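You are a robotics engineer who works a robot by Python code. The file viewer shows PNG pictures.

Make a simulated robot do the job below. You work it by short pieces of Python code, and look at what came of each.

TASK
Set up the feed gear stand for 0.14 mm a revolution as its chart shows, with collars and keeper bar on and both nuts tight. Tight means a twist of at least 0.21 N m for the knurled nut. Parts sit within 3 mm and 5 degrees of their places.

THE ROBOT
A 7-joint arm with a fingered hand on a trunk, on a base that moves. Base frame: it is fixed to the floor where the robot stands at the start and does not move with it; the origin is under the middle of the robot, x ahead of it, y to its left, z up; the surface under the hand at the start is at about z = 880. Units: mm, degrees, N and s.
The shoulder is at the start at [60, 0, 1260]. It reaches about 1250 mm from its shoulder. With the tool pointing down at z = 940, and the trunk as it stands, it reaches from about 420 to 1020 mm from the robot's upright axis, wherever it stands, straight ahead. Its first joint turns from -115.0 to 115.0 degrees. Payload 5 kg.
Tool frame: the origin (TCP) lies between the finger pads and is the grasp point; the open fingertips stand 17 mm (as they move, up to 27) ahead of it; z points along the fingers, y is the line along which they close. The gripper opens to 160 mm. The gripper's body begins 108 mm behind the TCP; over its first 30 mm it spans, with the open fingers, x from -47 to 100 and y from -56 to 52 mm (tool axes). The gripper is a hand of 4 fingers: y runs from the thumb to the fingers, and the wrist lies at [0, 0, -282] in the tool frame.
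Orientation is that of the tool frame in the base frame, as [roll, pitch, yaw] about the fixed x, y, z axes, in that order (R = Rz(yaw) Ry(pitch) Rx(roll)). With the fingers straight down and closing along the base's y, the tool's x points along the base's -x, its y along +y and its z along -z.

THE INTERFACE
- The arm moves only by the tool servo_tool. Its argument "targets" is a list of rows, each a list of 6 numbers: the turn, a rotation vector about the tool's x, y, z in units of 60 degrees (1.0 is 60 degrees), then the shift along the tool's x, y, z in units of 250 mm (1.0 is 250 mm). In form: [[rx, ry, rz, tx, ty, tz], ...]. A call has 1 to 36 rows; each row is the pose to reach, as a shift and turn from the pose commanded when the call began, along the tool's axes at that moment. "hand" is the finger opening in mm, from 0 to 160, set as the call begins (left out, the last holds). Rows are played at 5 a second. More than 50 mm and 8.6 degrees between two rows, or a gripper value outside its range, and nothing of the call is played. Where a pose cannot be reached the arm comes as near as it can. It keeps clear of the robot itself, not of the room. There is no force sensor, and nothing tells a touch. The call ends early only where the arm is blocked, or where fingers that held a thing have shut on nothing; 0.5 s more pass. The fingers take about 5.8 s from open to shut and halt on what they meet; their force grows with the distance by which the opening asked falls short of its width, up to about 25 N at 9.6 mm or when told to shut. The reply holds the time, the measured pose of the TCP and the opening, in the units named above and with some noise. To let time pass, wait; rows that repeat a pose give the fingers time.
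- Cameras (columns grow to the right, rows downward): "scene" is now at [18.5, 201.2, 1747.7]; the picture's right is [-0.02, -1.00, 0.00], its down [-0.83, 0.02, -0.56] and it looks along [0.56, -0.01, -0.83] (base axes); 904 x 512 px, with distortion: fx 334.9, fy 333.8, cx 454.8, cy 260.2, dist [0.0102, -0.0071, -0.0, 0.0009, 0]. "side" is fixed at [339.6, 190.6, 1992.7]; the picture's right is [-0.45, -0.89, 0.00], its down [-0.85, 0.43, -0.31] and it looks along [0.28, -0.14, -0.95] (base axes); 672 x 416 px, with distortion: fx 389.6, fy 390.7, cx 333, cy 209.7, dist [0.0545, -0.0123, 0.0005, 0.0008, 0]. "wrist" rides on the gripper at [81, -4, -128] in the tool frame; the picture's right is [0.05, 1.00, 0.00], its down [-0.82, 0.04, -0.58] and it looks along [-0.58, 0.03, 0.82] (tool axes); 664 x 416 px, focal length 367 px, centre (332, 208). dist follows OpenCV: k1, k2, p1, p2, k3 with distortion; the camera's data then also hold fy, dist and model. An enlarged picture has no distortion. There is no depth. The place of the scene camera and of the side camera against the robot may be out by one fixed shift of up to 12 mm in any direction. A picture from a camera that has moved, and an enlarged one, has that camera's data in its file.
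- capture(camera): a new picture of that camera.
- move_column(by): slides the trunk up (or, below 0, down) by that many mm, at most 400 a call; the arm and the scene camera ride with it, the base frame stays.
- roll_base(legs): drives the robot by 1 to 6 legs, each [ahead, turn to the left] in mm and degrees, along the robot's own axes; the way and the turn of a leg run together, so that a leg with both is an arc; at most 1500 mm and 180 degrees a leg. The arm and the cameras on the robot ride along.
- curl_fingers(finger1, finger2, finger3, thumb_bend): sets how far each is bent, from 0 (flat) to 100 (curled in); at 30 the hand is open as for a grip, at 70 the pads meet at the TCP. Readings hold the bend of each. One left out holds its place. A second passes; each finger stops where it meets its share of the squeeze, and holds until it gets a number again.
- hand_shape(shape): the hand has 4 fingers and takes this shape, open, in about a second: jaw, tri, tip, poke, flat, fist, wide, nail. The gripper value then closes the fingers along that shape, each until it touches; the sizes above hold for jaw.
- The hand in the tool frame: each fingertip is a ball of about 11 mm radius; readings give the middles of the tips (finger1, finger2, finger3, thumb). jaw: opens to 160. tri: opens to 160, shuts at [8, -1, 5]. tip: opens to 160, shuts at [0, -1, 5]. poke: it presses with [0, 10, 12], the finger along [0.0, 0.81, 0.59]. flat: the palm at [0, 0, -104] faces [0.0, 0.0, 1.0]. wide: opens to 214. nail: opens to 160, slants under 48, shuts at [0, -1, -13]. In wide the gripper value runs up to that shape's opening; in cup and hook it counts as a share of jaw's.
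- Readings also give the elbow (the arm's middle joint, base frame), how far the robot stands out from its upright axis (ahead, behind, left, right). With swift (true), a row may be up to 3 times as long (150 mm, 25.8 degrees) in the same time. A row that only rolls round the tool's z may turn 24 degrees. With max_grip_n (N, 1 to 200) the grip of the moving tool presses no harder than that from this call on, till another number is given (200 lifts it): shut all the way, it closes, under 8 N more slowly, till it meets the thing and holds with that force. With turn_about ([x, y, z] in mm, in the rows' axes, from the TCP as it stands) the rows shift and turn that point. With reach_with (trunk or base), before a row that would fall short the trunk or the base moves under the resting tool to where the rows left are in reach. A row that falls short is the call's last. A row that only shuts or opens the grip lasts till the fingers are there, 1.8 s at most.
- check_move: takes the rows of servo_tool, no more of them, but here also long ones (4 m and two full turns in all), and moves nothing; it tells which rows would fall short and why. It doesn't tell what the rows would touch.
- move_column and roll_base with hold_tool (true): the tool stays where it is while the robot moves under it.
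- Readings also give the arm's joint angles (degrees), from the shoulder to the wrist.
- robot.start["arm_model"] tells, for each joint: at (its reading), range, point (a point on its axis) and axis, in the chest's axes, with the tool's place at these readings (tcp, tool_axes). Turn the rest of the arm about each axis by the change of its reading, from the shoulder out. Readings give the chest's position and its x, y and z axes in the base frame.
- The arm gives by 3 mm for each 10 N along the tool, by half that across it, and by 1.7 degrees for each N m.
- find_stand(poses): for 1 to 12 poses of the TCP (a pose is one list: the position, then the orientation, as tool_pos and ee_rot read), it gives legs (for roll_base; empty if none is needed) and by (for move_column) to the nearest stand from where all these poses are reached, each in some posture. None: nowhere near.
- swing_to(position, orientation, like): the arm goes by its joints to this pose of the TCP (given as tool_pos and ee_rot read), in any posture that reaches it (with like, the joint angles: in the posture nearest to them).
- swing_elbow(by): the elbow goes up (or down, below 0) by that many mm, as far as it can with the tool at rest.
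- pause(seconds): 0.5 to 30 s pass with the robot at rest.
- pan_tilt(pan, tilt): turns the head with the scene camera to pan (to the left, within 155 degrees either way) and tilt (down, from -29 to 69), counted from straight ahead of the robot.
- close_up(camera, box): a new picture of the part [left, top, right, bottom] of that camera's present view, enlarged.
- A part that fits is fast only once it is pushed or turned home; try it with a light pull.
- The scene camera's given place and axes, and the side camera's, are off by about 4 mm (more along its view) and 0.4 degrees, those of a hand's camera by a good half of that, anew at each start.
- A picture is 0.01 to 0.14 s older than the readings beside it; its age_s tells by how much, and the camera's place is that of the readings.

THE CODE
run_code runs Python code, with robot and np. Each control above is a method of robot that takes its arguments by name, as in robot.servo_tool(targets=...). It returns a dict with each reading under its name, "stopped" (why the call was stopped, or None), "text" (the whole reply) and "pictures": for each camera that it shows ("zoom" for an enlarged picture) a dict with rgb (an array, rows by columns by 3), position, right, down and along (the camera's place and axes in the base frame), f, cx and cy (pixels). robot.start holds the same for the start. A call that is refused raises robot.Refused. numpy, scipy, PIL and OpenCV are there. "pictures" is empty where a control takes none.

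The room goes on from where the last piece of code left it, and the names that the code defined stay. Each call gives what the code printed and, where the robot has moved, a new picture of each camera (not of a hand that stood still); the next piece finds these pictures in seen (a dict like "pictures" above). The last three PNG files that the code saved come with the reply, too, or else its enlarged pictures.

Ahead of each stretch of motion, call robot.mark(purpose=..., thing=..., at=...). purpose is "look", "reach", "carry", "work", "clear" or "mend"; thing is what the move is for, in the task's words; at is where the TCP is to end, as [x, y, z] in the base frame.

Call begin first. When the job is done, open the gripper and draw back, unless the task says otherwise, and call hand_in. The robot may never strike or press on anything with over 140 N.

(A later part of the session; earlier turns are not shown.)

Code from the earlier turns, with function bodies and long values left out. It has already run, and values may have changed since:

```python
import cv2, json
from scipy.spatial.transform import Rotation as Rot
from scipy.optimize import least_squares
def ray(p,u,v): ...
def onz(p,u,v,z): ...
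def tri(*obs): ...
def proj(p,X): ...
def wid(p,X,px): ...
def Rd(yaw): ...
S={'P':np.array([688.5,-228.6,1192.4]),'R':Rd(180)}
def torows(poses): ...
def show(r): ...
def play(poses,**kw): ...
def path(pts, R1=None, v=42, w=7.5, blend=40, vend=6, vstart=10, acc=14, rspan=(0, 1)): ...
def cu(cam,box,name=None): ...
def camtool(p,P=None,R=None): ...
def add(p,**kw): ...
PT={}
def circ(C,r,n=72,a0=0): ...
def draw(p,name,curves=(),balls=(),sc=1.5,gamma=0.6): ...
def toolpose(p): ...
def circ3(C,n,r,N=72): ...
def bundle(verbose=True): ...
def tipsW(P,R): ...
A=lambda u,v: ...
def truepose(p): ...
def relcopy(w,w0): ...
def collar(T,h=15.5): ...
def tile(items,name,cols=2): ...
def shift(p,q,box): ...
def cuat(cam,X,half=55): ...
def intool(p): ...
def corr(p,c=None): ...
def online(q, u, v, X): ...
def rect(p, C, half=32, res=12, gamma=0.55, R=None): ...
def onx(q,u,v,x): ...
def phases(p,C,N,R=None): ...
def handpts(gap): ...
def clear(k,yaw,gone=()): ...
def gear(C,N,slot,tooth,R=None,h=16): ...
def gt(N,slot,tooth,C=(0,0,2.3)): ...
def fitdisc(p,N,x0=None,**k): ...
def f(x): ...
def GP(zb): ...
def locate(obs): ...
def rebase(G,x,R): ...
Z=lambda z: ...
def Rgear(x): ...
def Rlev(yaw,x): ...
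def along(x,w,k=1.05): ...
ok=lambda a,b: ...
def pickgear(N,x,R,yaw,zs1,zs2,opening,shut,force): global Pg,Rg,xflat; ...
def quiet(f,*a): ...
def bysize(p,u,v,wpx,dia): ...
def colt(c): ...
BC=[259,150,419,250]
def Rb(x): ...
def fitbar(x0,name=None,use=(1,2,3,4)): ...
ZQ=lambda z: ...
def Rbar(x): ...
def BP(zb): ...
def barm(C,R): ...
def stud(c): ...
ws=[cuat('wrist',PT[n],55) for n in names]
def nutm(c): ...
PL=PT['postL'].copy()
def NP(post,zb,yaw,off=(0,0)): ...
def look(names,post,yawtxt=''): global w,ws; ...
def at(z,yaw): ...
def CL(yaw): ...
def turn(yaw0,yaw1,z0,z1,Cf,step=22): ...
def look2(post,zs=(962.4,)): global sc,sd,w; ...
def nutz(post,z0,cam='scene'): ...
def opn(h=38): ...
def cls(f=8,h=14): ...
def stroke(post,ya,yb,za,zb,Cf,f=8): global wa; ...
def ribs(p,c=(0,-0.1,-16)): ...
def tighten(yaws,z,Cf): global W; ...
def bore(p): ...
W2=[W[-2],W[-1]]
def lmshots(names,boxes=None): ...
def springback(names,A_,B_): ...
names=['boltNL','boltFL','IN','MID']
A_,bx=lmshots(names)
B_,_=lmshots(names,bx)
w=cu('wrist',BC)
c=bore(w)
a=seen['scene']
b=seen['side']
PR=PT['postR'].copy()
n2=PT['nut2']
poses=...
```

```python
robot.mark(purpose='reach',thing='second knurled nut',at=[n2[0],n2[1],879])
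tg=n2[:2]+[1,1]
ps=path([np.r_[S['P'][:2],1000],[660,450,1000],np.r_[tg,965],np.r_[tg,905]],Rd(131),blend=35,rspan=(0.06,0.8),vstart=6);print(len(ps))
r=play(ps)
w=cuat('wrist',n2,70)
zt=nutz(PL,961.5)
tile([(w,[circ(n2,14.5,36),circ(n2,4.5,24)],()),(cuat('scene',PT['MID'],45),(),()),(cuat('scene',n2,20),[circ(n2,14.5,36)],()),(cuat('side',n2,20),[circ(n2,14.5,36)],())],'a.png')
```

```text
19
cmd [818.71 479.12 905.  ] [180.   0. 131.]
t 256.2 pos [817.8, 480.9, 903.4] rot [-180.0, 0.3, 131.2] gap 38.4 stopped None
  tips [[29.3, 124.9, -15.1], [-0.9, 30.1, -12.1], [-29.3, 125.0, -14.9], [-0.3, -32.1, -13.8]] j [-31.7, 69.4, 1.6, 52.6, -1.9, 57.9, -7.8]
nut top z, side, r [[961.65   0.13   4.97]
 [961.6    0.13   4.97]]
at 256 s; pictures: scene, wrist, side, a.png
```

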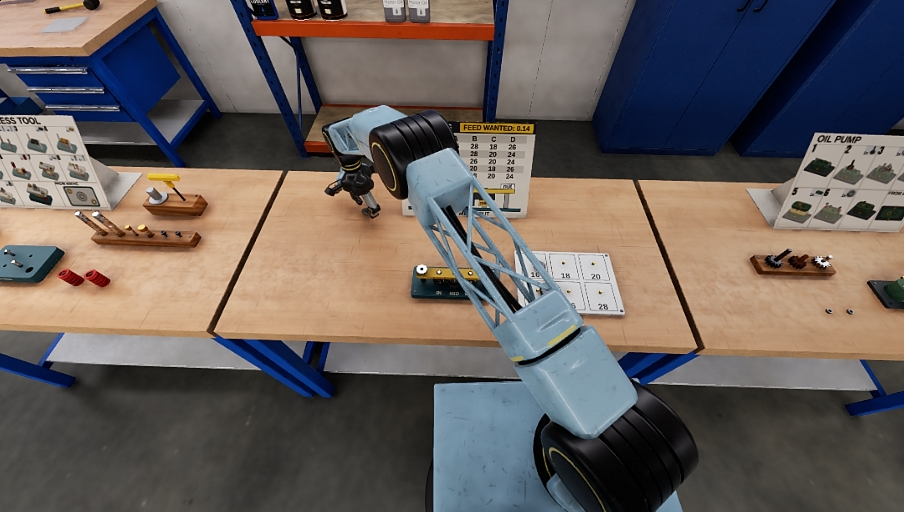

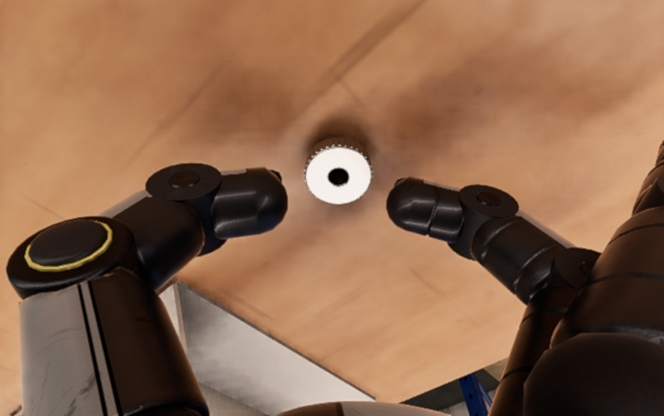

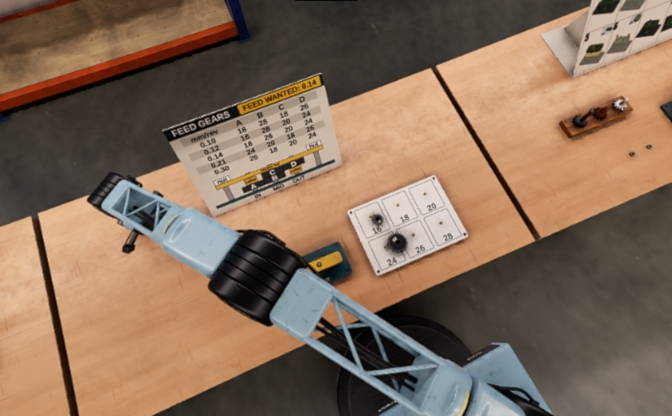

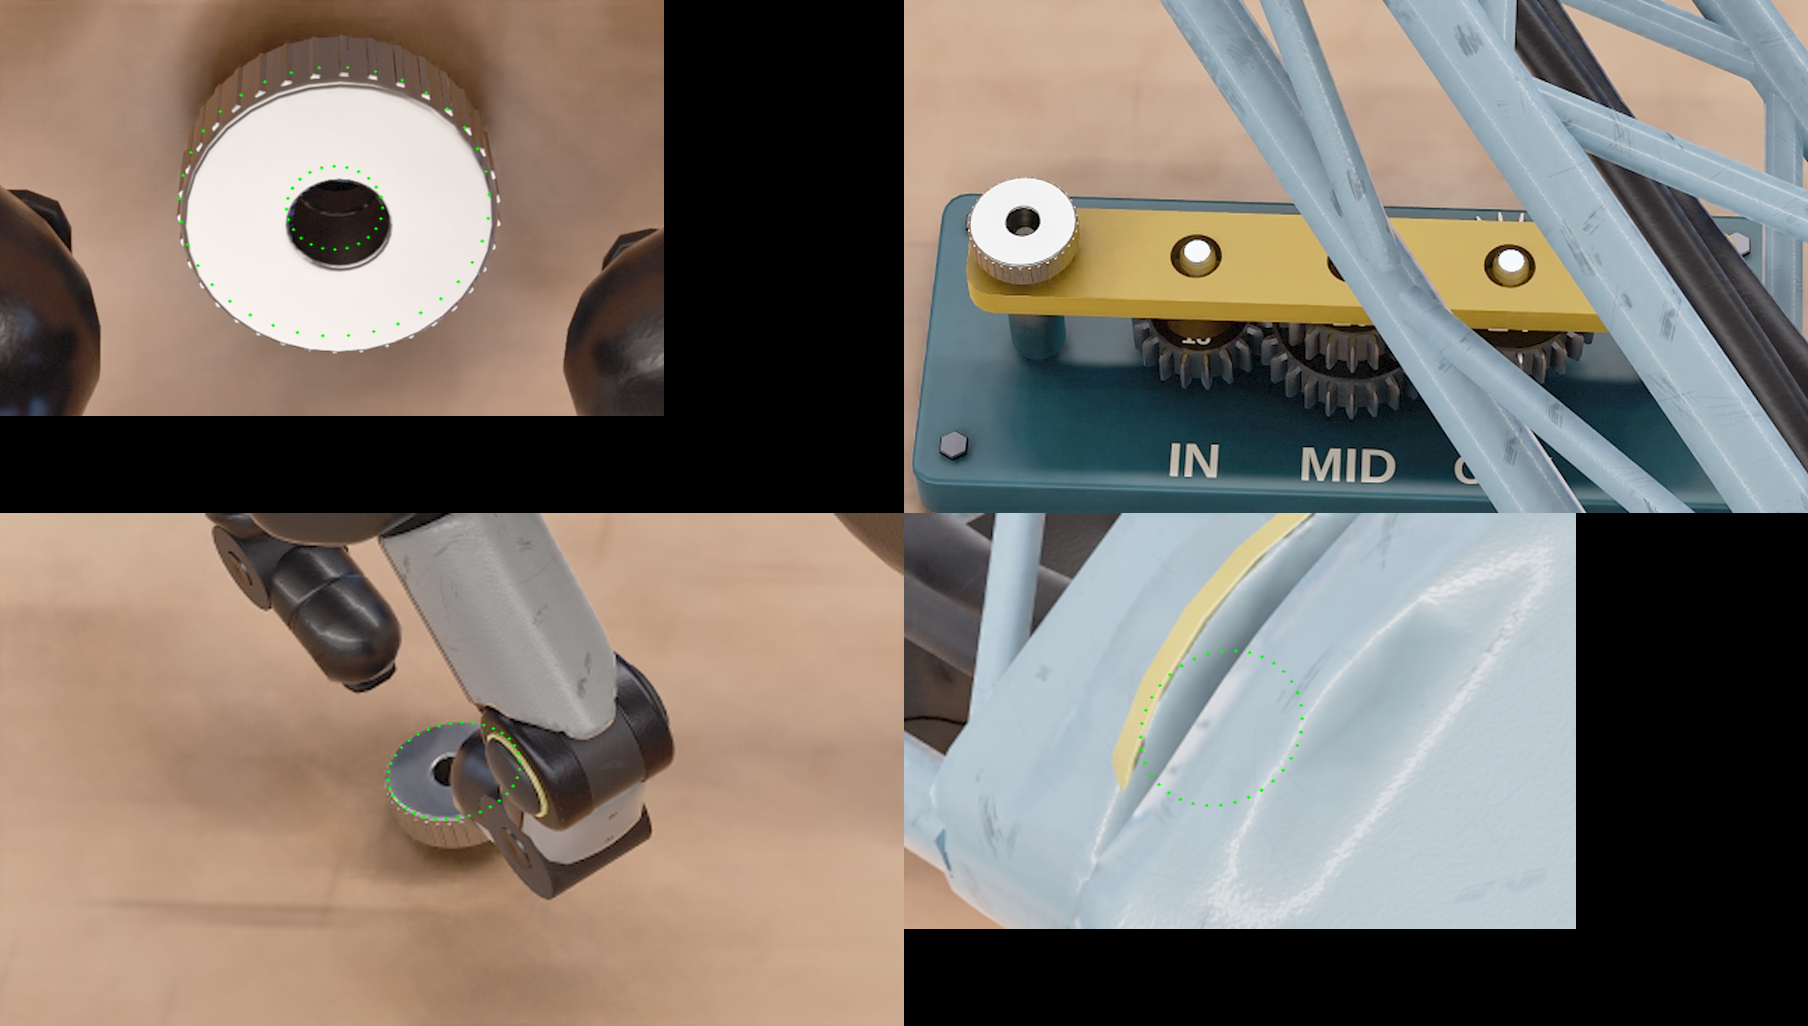

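```python
g=bysize(w,339,223,323,30.1);print(g)
Rg=Rd(131);Pg=S['P']+Rg.apply([g[0]-0.6,g[1]+0.4,0])
r=play(path([[Pg[0],Pg[1],897],[Pg[0],Pg[1],880]],Rg,v=9,vend=2,vstart=4,blend=3))
w=cu('wrist',BC);q=intool(w);print(bore(w))
tile([(q,nutm([0,-0.4,-15.3]),()),(cuat('scene',n2,20),[circ(n2,14.5,36)],())],'a.png')
```

```text
[-1.35  0.92  8.82]
cmd [820.99 478.52 880.  ] [180.   0. 131.]
t 257.4 pos [819.9, 479.1, 880.4] rot [-180.0, 0.3, 131.2] gap 38.4 stopped None
  tips [[29.3, 124.9, -15.1], [-0.9, 30.1, -12.1], [-29.3, 125.0, -14.9], [-0.3, -32.1, -13.8]] j [-31.6, 71.7, 1.6, 51.2, -2.0, 57.0, -7.9]
[ -0.1  -0.2 -15.3]
at 257 s; pictures: scene, wrist, side, a.png
```

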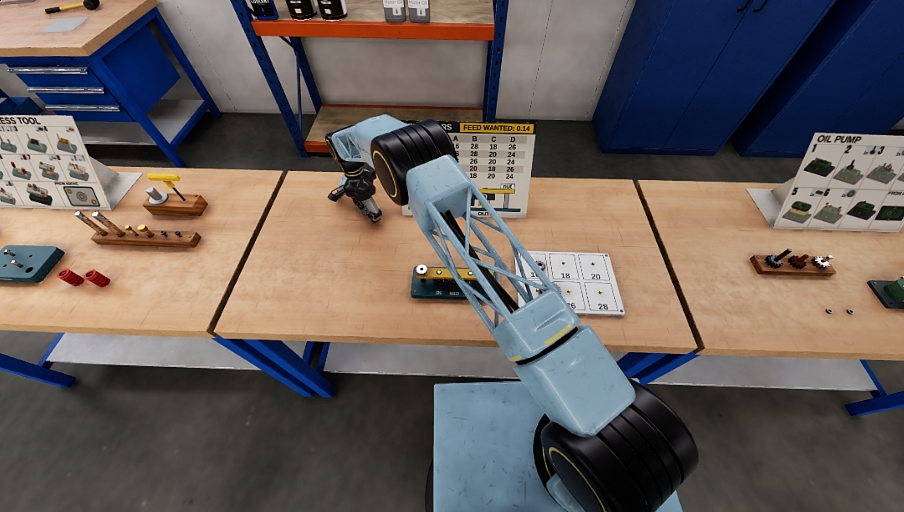

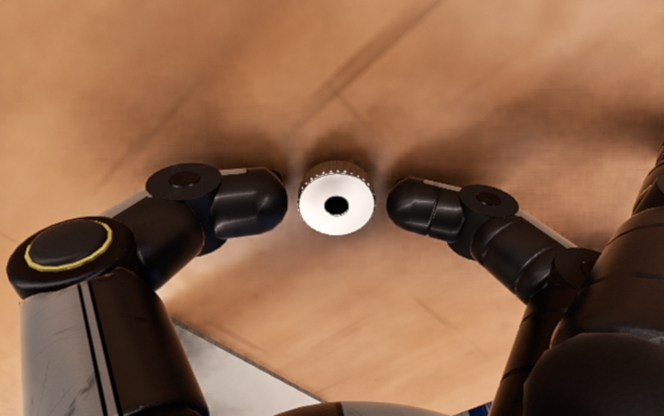

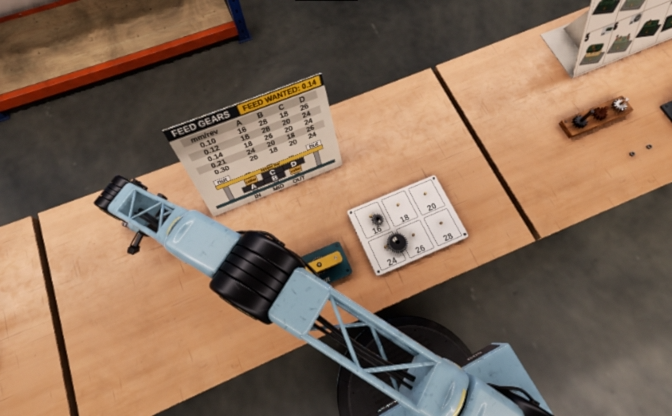

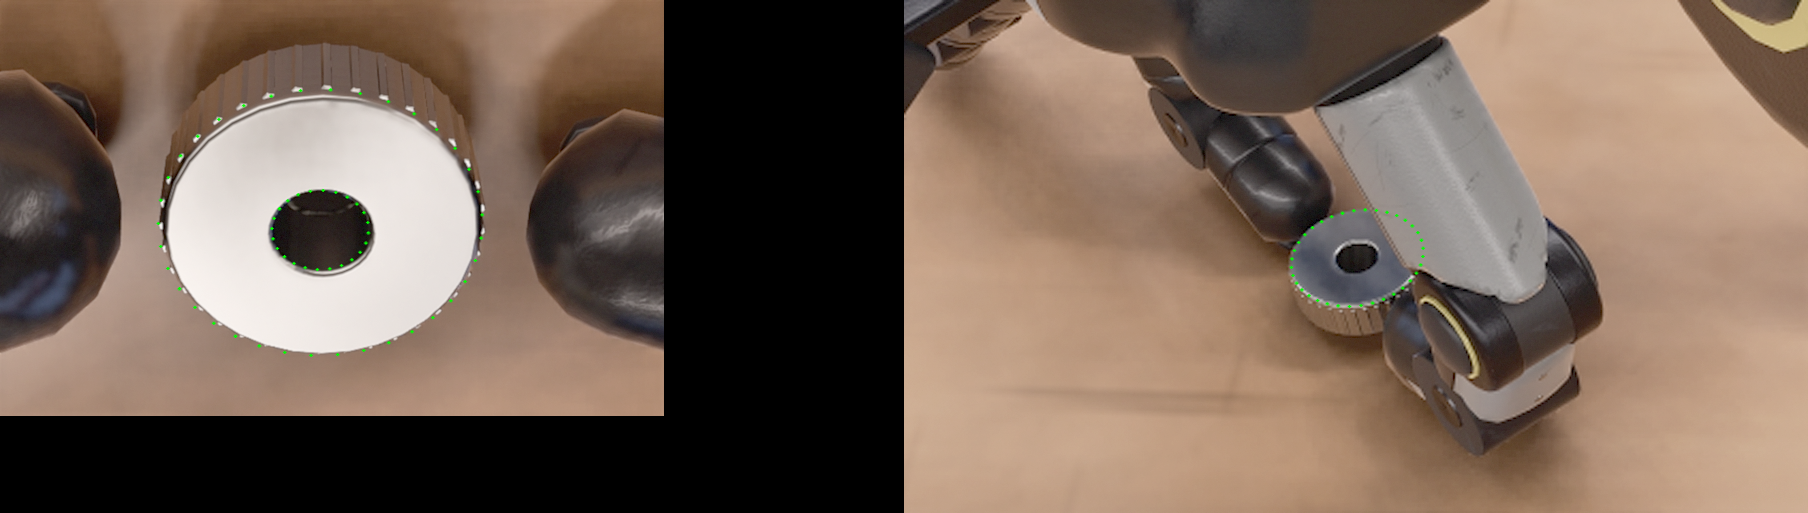

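```python
Pg=S['P'].copy()
r=play([(np.array([Pg[0],Pg[1],879.2]),Rg)],hand=14,max_grip_n=6)
if r['finger_gap']>29: r=play([(S['P'],Rg)]*3)
w1=cu('wrist',BC)
r=play([(np.array([Pg[0],Pg[1],z]),Rg) for z in (882,886,890)])
w=cu('wrist',BC);print(bore(w1),bore(w))
tile([(intool(w1),nutm([0,-0.4,-15.3]),()),(intool(w),nutm([0,-0.4,-15.3]),()),(cuat('scene',n2,20),[circ(n2,14.5,36)],())],'a.png')
```

```text
cmd [820.99 478.52 879.2 ] [180.   0. 131.]
t 258.5 pos [820.7, 480.1, 880.3] rot [179.6, 0.1, 131.1] gap 27.4 stopped None
  tips [[29.6, 115.9, -7.9], [0.3, 22.7, -12.1], [-29.9, 116.0, -7.7], [0.5, -27.4, -15.4]] j [-31.6, 71.5, 1.6, 51.5, -1.9, 56.6, -7.9]
cmd [820.99 478.52 890.  ] [180.   0. 131.]
t 259.6 pos [820.1, 480.5, 891.2] rot [179.4, 0.2, 131.1] gap 26.0 stopped None
  tips [[29.9, 99.9, 1.6], [0.3, 22.7, -12.1], [-29.5, 100.2, 2.9], [-0.1, -26.0, -14.5]] j [-31.6, 70.5, 1.6, 52.1, -1.9, 56.7, -7.9]
[ -0.2  -0.4 -15.3] [  0.1  -0.1 -15.3]
at 260 s; pictures: scene, wrist, side, a.png
```

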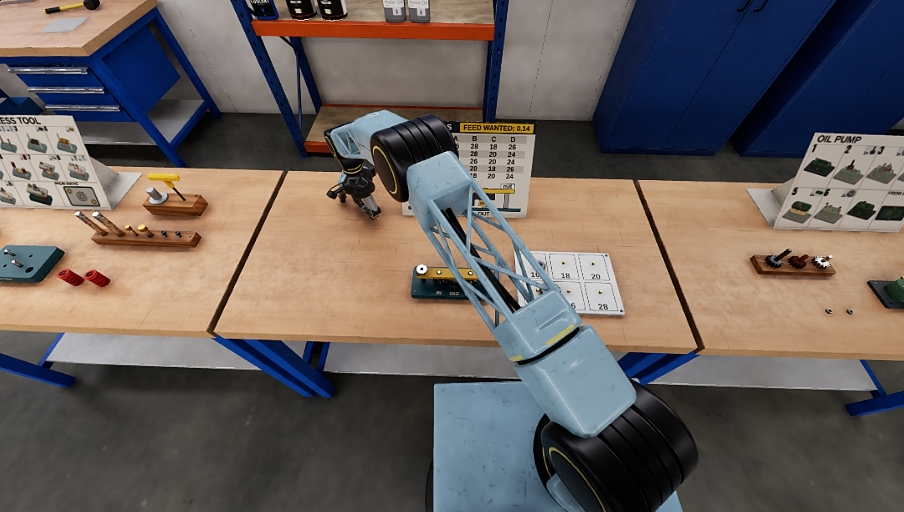

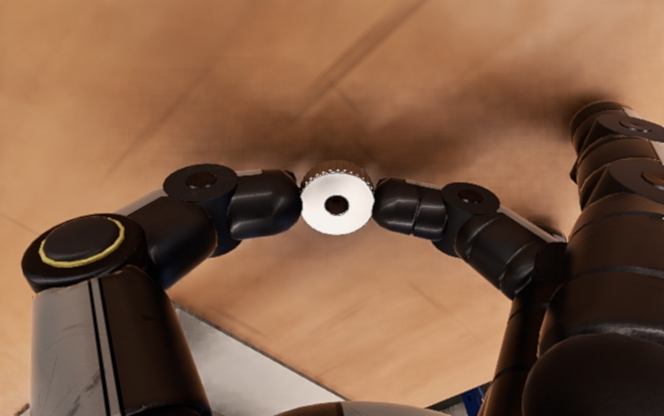

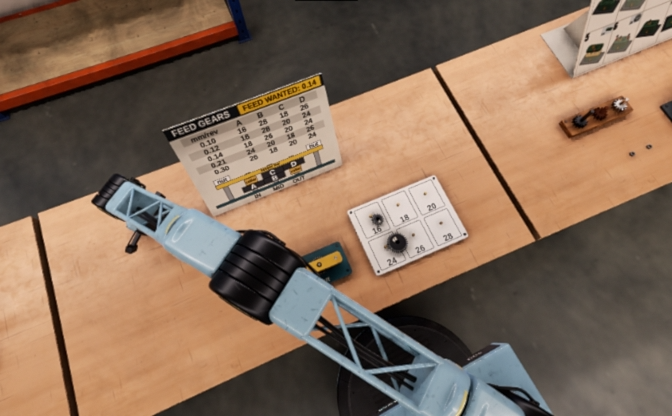

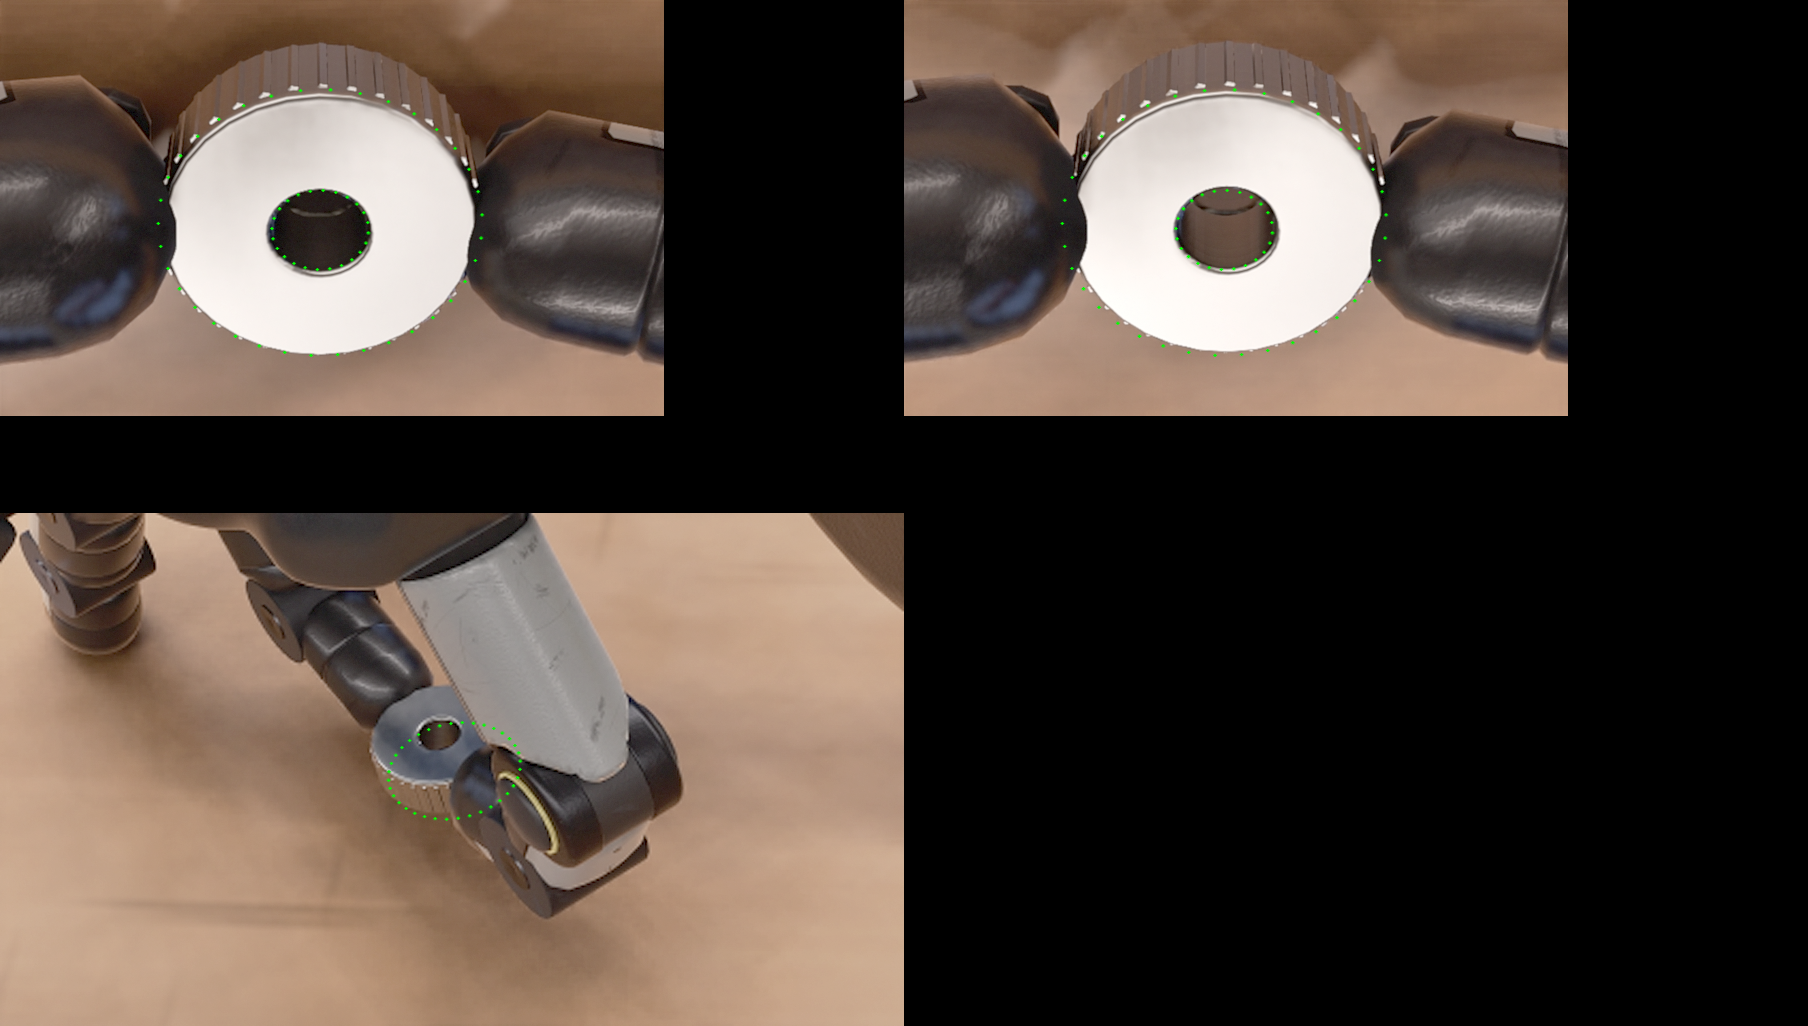

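```python
gn=np.array([0.0,-0.1,-15.2]);NH=15.0
Ph,Rh=NP(PR,960,131,(0.4,0.3))
robot.mark(purpose='carry',thing='second knurled nut',at=list(NP(PR,952,131)[0]))
ps=path([[821,478.5,950],[590,450,1005],[Ph[0]+3,Ph[1]+10,1005],[Ph[0],Ph[1],980],Ph],Rh,v=36,blend=60,vend=3,acc=8);print(len(ps))
r=play(ps)
names=['boltNR','boltFR','OUT','tFL'];look(names,PR);print(bore(w))
```

```text
23
cmd [520.26  92.65 959.8 ] [180.   0. 131.]
t 264.7 pos [517.8, 95.1, 959.8] rot [179.9, 0.3, 131.1] gap 26.1 stopped None
  tips [[29.5, 95.0, 3.3], [0.3, 22.7, -12.1], [-29.4, 94.3, 4.4], [-0.1, -26.0, -14.5]] j [-10.1, 30.3, 1.7, 132.4, -3.2, 17.3, -26.3]
[array([333.1, 207.9]), array([331.4, 210. ]), array([332.4, 205.3]), array([333. , 207.8])]
[  0.1  -0.2 -15.3]
at 265 s; pictures: scene, wrist, side, b.png, a.png
```

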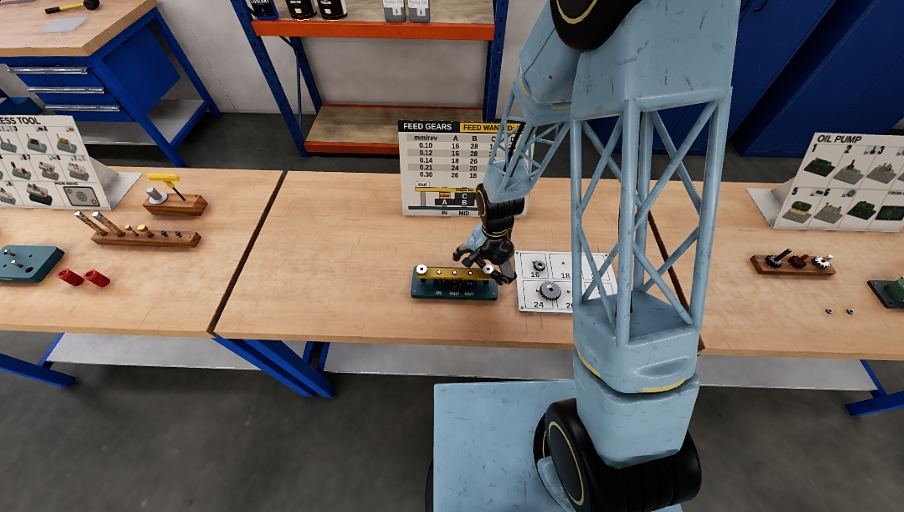

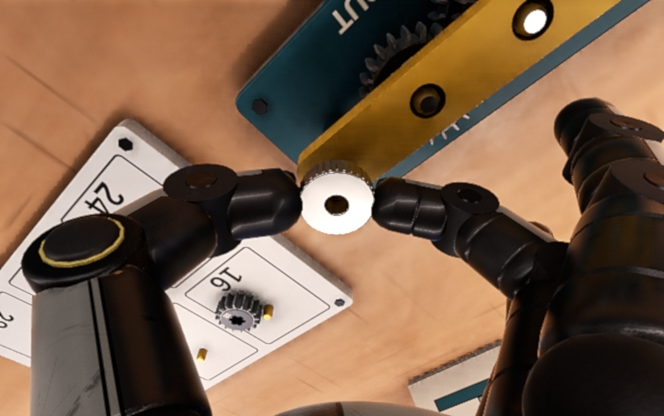

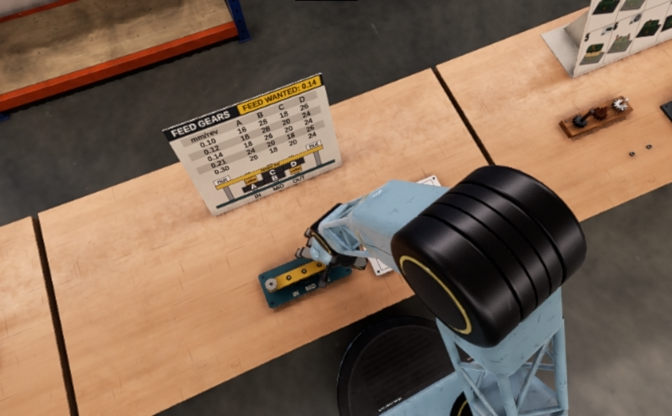

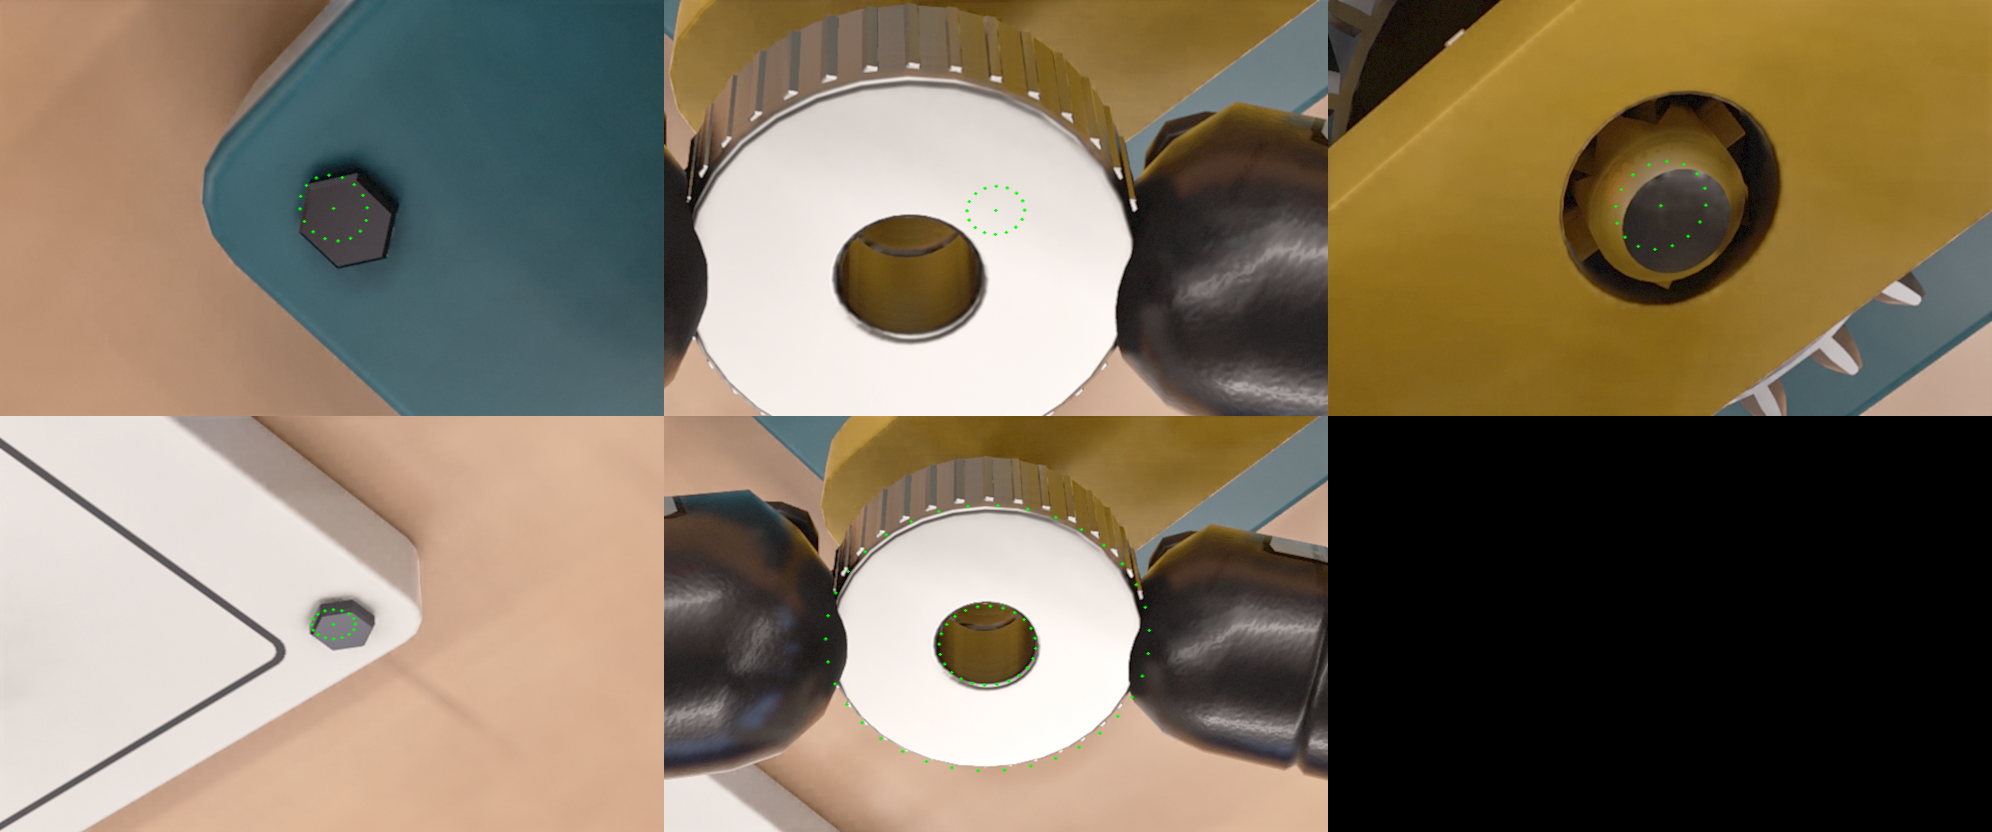

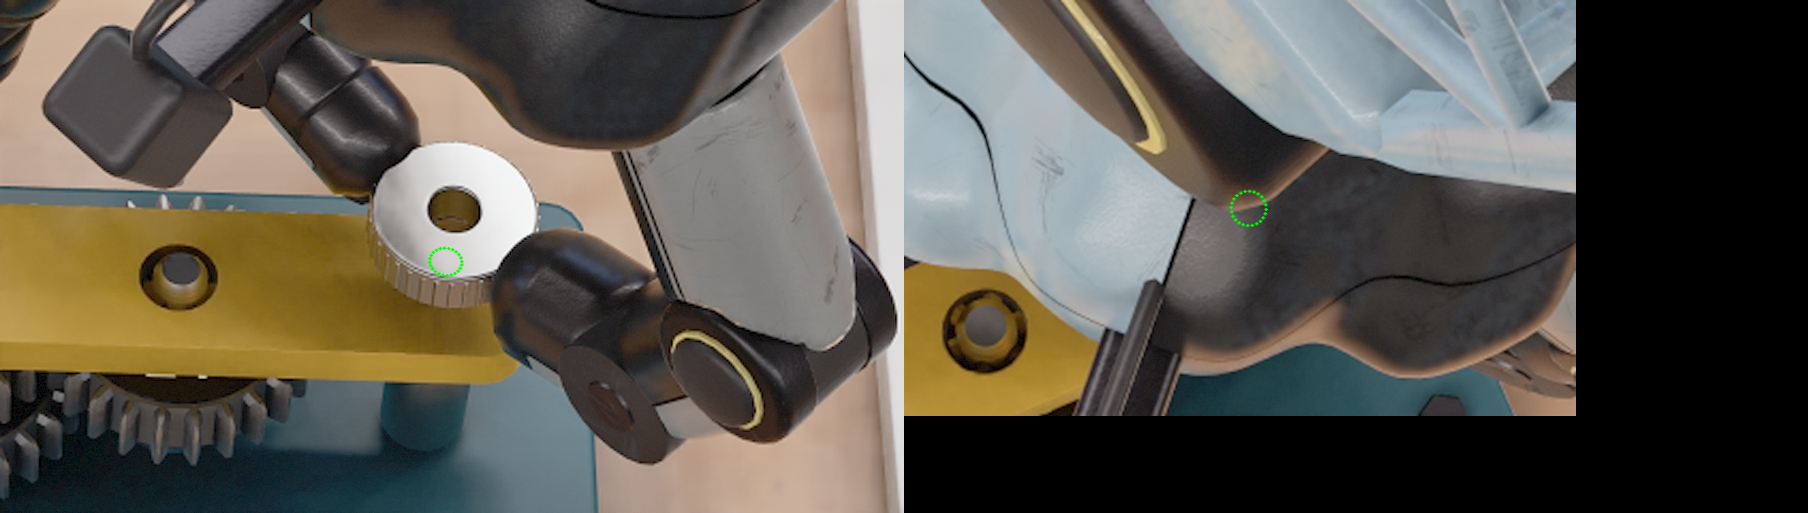

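```python
Pt,Rt=locate([(ws[0],PT['boltNR'],np.array([346,223])),(ws[2],PT['OUT'],np.array([1676.5-1328,220.5])),(ws[3],PT['tFL'],np.array([342.5,631-416]))])
c=Pt+Rt.apply(gn);print(Pt,Rt.as_euler('xyz',degrees=True),c,c-PR)
sc=cuat('scene',PR,14);draw(sc,'a.png',nutm(c),sc=1.5)
print(onz(sc,455,209.5,c[2])-PR)
```

```text
stop [ 0.02 -0.03  0.05 -1.04 -0.98 -0.29] res [ 0.04 -0.15 -0.05  0.09 -0.02  0.04]
[518.    92.85 959.05] [179.88   0.12 130.96] [517.87  92.78 974.25] [-1.91  0.5  20.22]
[-12.9    5.81  20.22]
at 265 s; pictures: a.png
```

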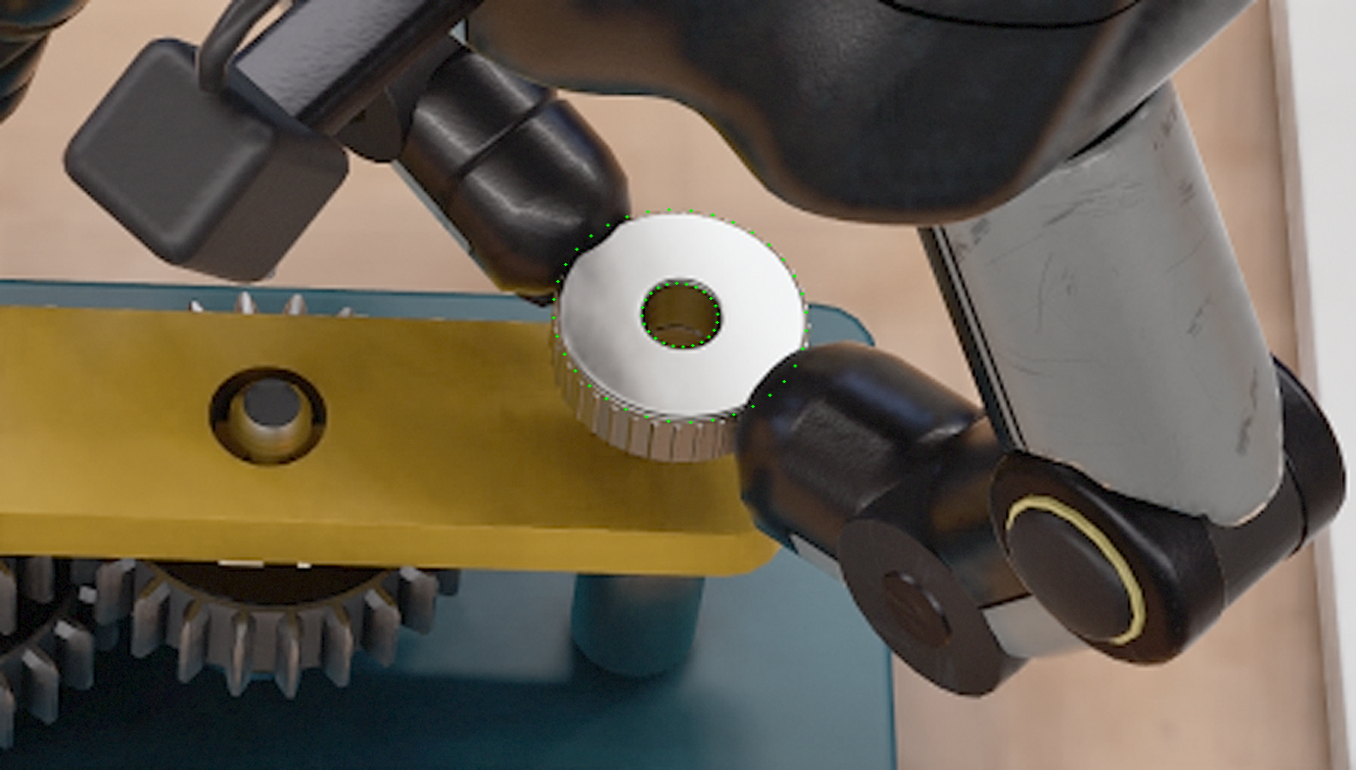

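```python
C=S['P'][:2]+[1.7,-0.4]
r=play([at(z,131) for z in (958.5,957,955.5,954,952.7)])
names=['boltNR','OUT','tFL'];look(names,PR);print(bore(w));zt=nutz(PR,967.5)
```

```text
cmd [521.96  92.25 952.7 ] [180.   0. 131.]
t 266.0 pos [522.2, 93.8, 953.7] rot [179.9, 0.4, 131.1] gap 26.1 stopped None
  tips [[29.5, 95.0, 3.3], [0.3, 22.7, -12.1], [-29.4, 94.3, 4.4], [-0.1, -26.0, -14.5]] j [-10.0, 31.2, 1.7, 132.0, -3.3, 16.6, -26.4]
[array([330.7, 207.6]), array([332.5, 208.1]), array([333.3, 205.5])]
[  0.4  -0.2 -15.3]
nut top z, side, r [[968.55   0.53   4.97]
 [968.55   0.53   4.97]]
at 266 s; pictures: scene, wrist, side, b.png, a.png
```

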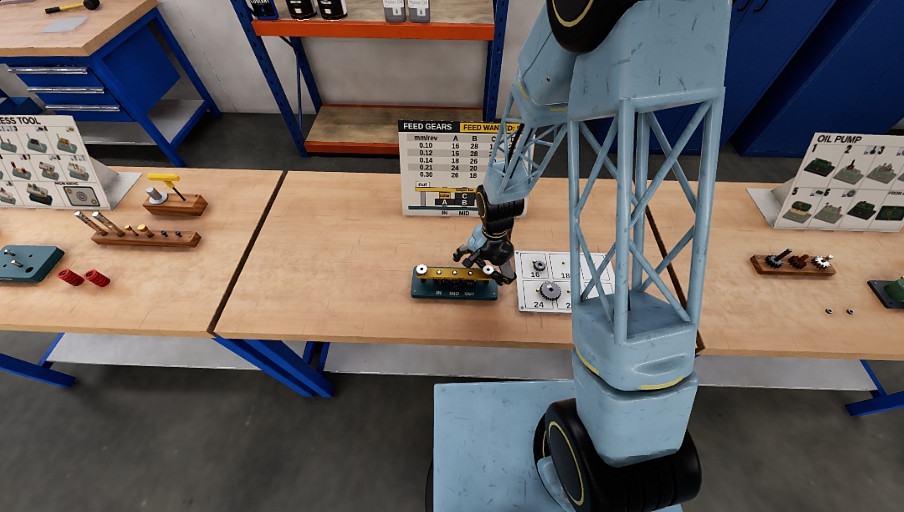

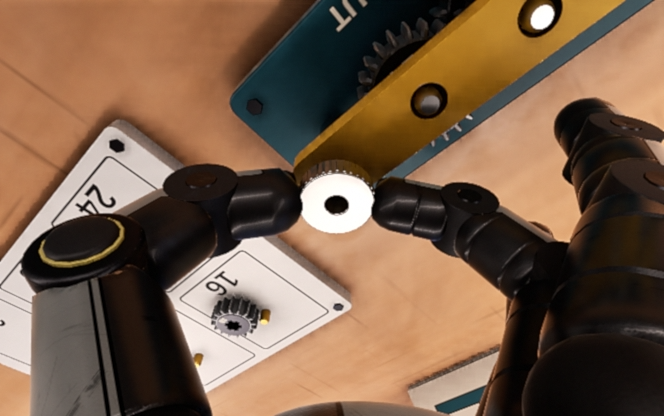

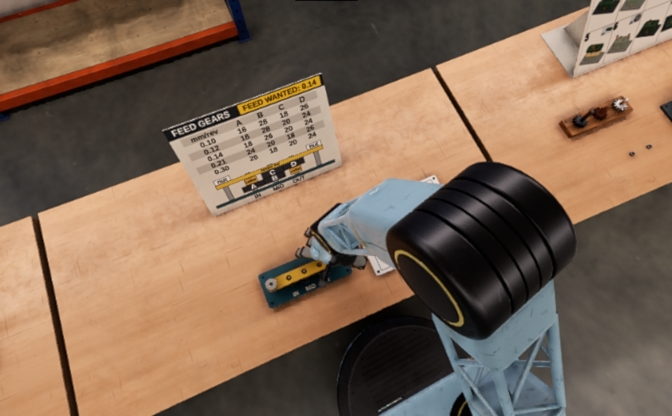

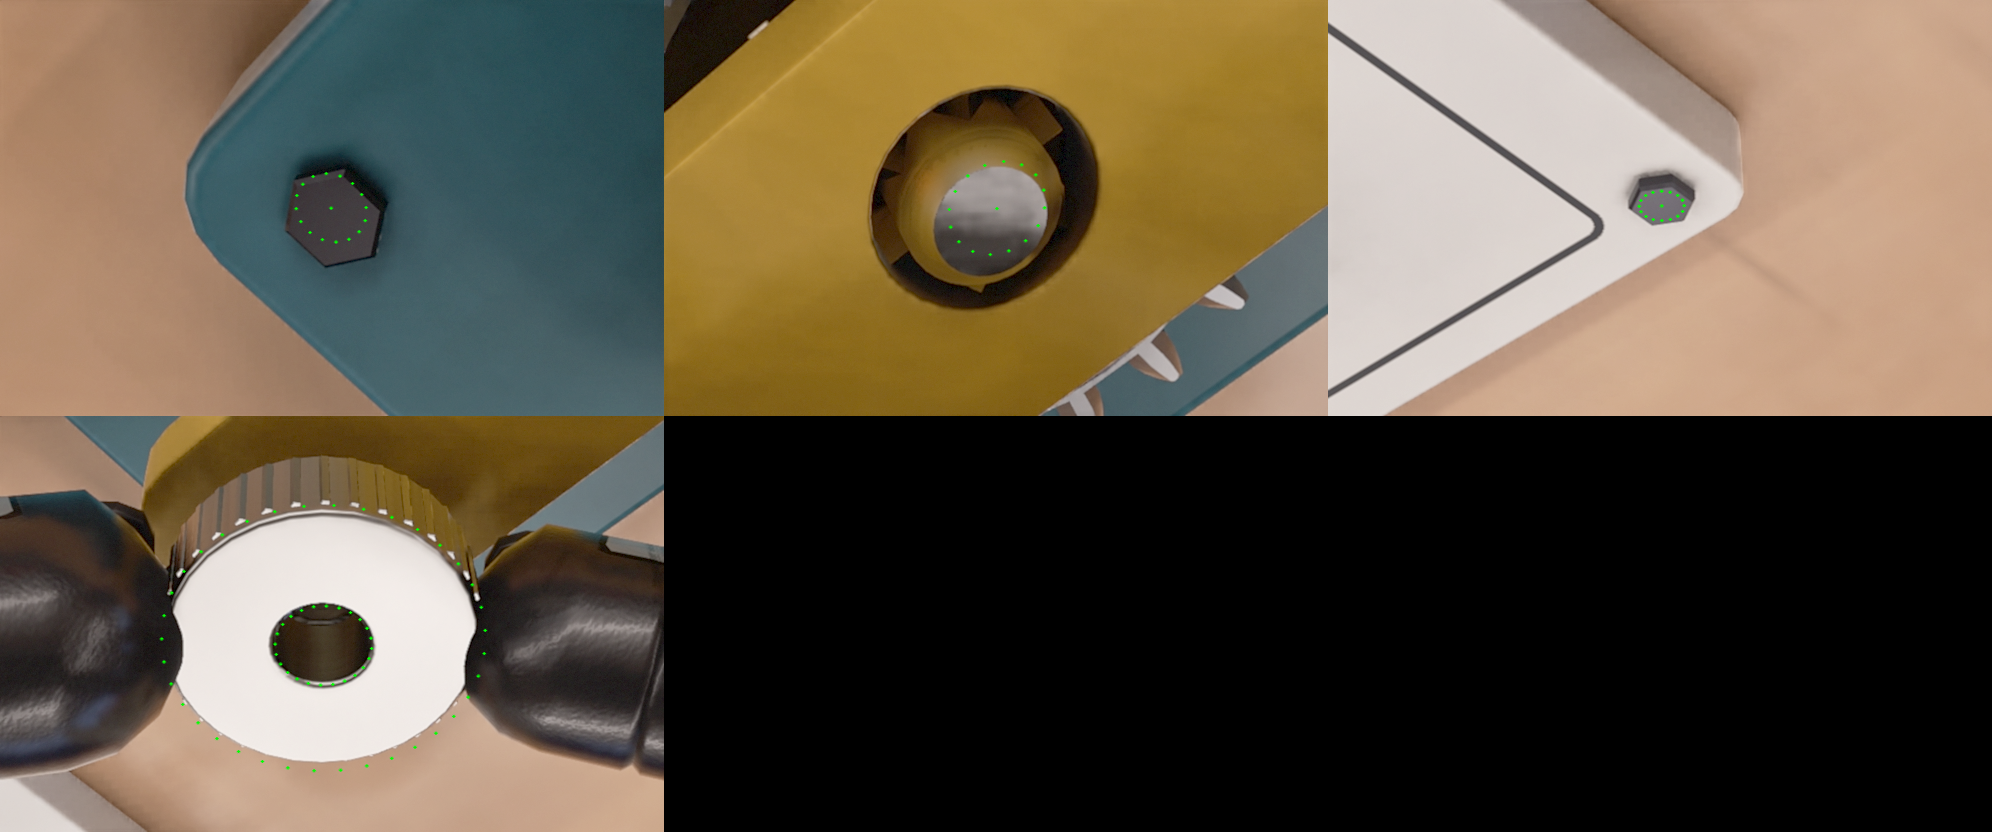

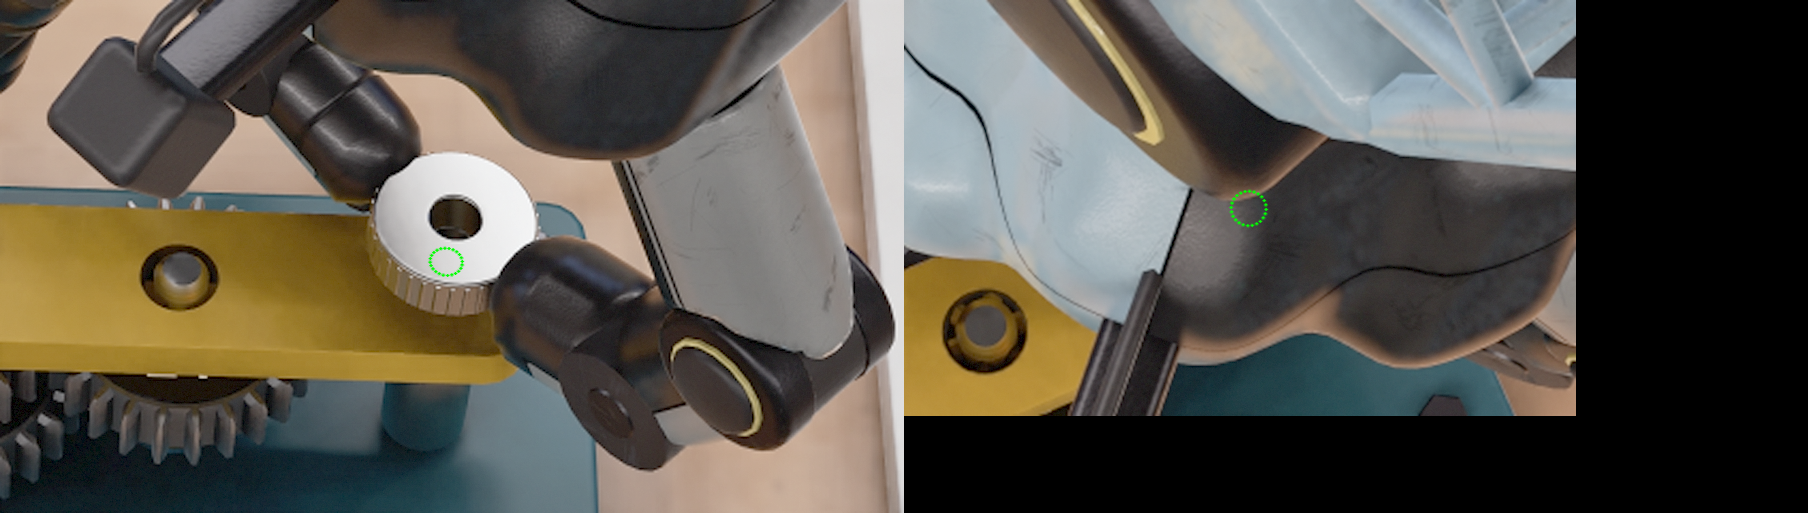

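```python
Pt,Rt=locate([(ws[0],PT['boltNR'],np.array([332,220])),(ws[1],PT['OUT'],np.array([991-664,221])),(ws[2],PT['tFL'],np.array([1661.5-1328,206]))])
print(Pt-PR)
robot.mark(purpose='work',thing='second knurled nut',at=[521,92.5,946.5])
def CR(yaw):
    k=np.clip((131-yaw)/90,0,1)
    return np.array([521.55,92.45])*(1-k)+np.array([520.8,92.45])*k
r=play([(np.r_[CR(131),951.6],Rd(131))]+turn(131,41,951.2,950.8,CR,15))
zt=nutz(PR,966.7);look2(PR,(966.6,));print(bore(w))
```

```text
stop [-0.02 -0.    0.05  0.05 -0.61 -1.17] res [ 0.06 -0.15 -0.04  0.05 -0.01  0.09]
[ 0.86 -0.31 -1.77]
cmd [520.8   92.45 950.8 ] [180.   0.  41.]
t 267.9 pos [519.5, 92.9, 950.8] rot [-179.9, -0.2, 40.5] gap 26.1 stopped None
  tips [[29.5, 95.0, 3.3], [0.0, 21.8, -12.8], [-29.4, 94.3, 4.4], [-0.1, -26.0, -14.5]] j [-27.1, 32.9, -17.9, 132.2, 31.7, 18.8, 31.0]
nut top z, side, r [[966.05   0.41   4.98]
 [966.05   0.41   4.98]]
[ -0.1  -0.4 -15.3]
at 268 s; pictures: scene, wrist, side, a.png
```

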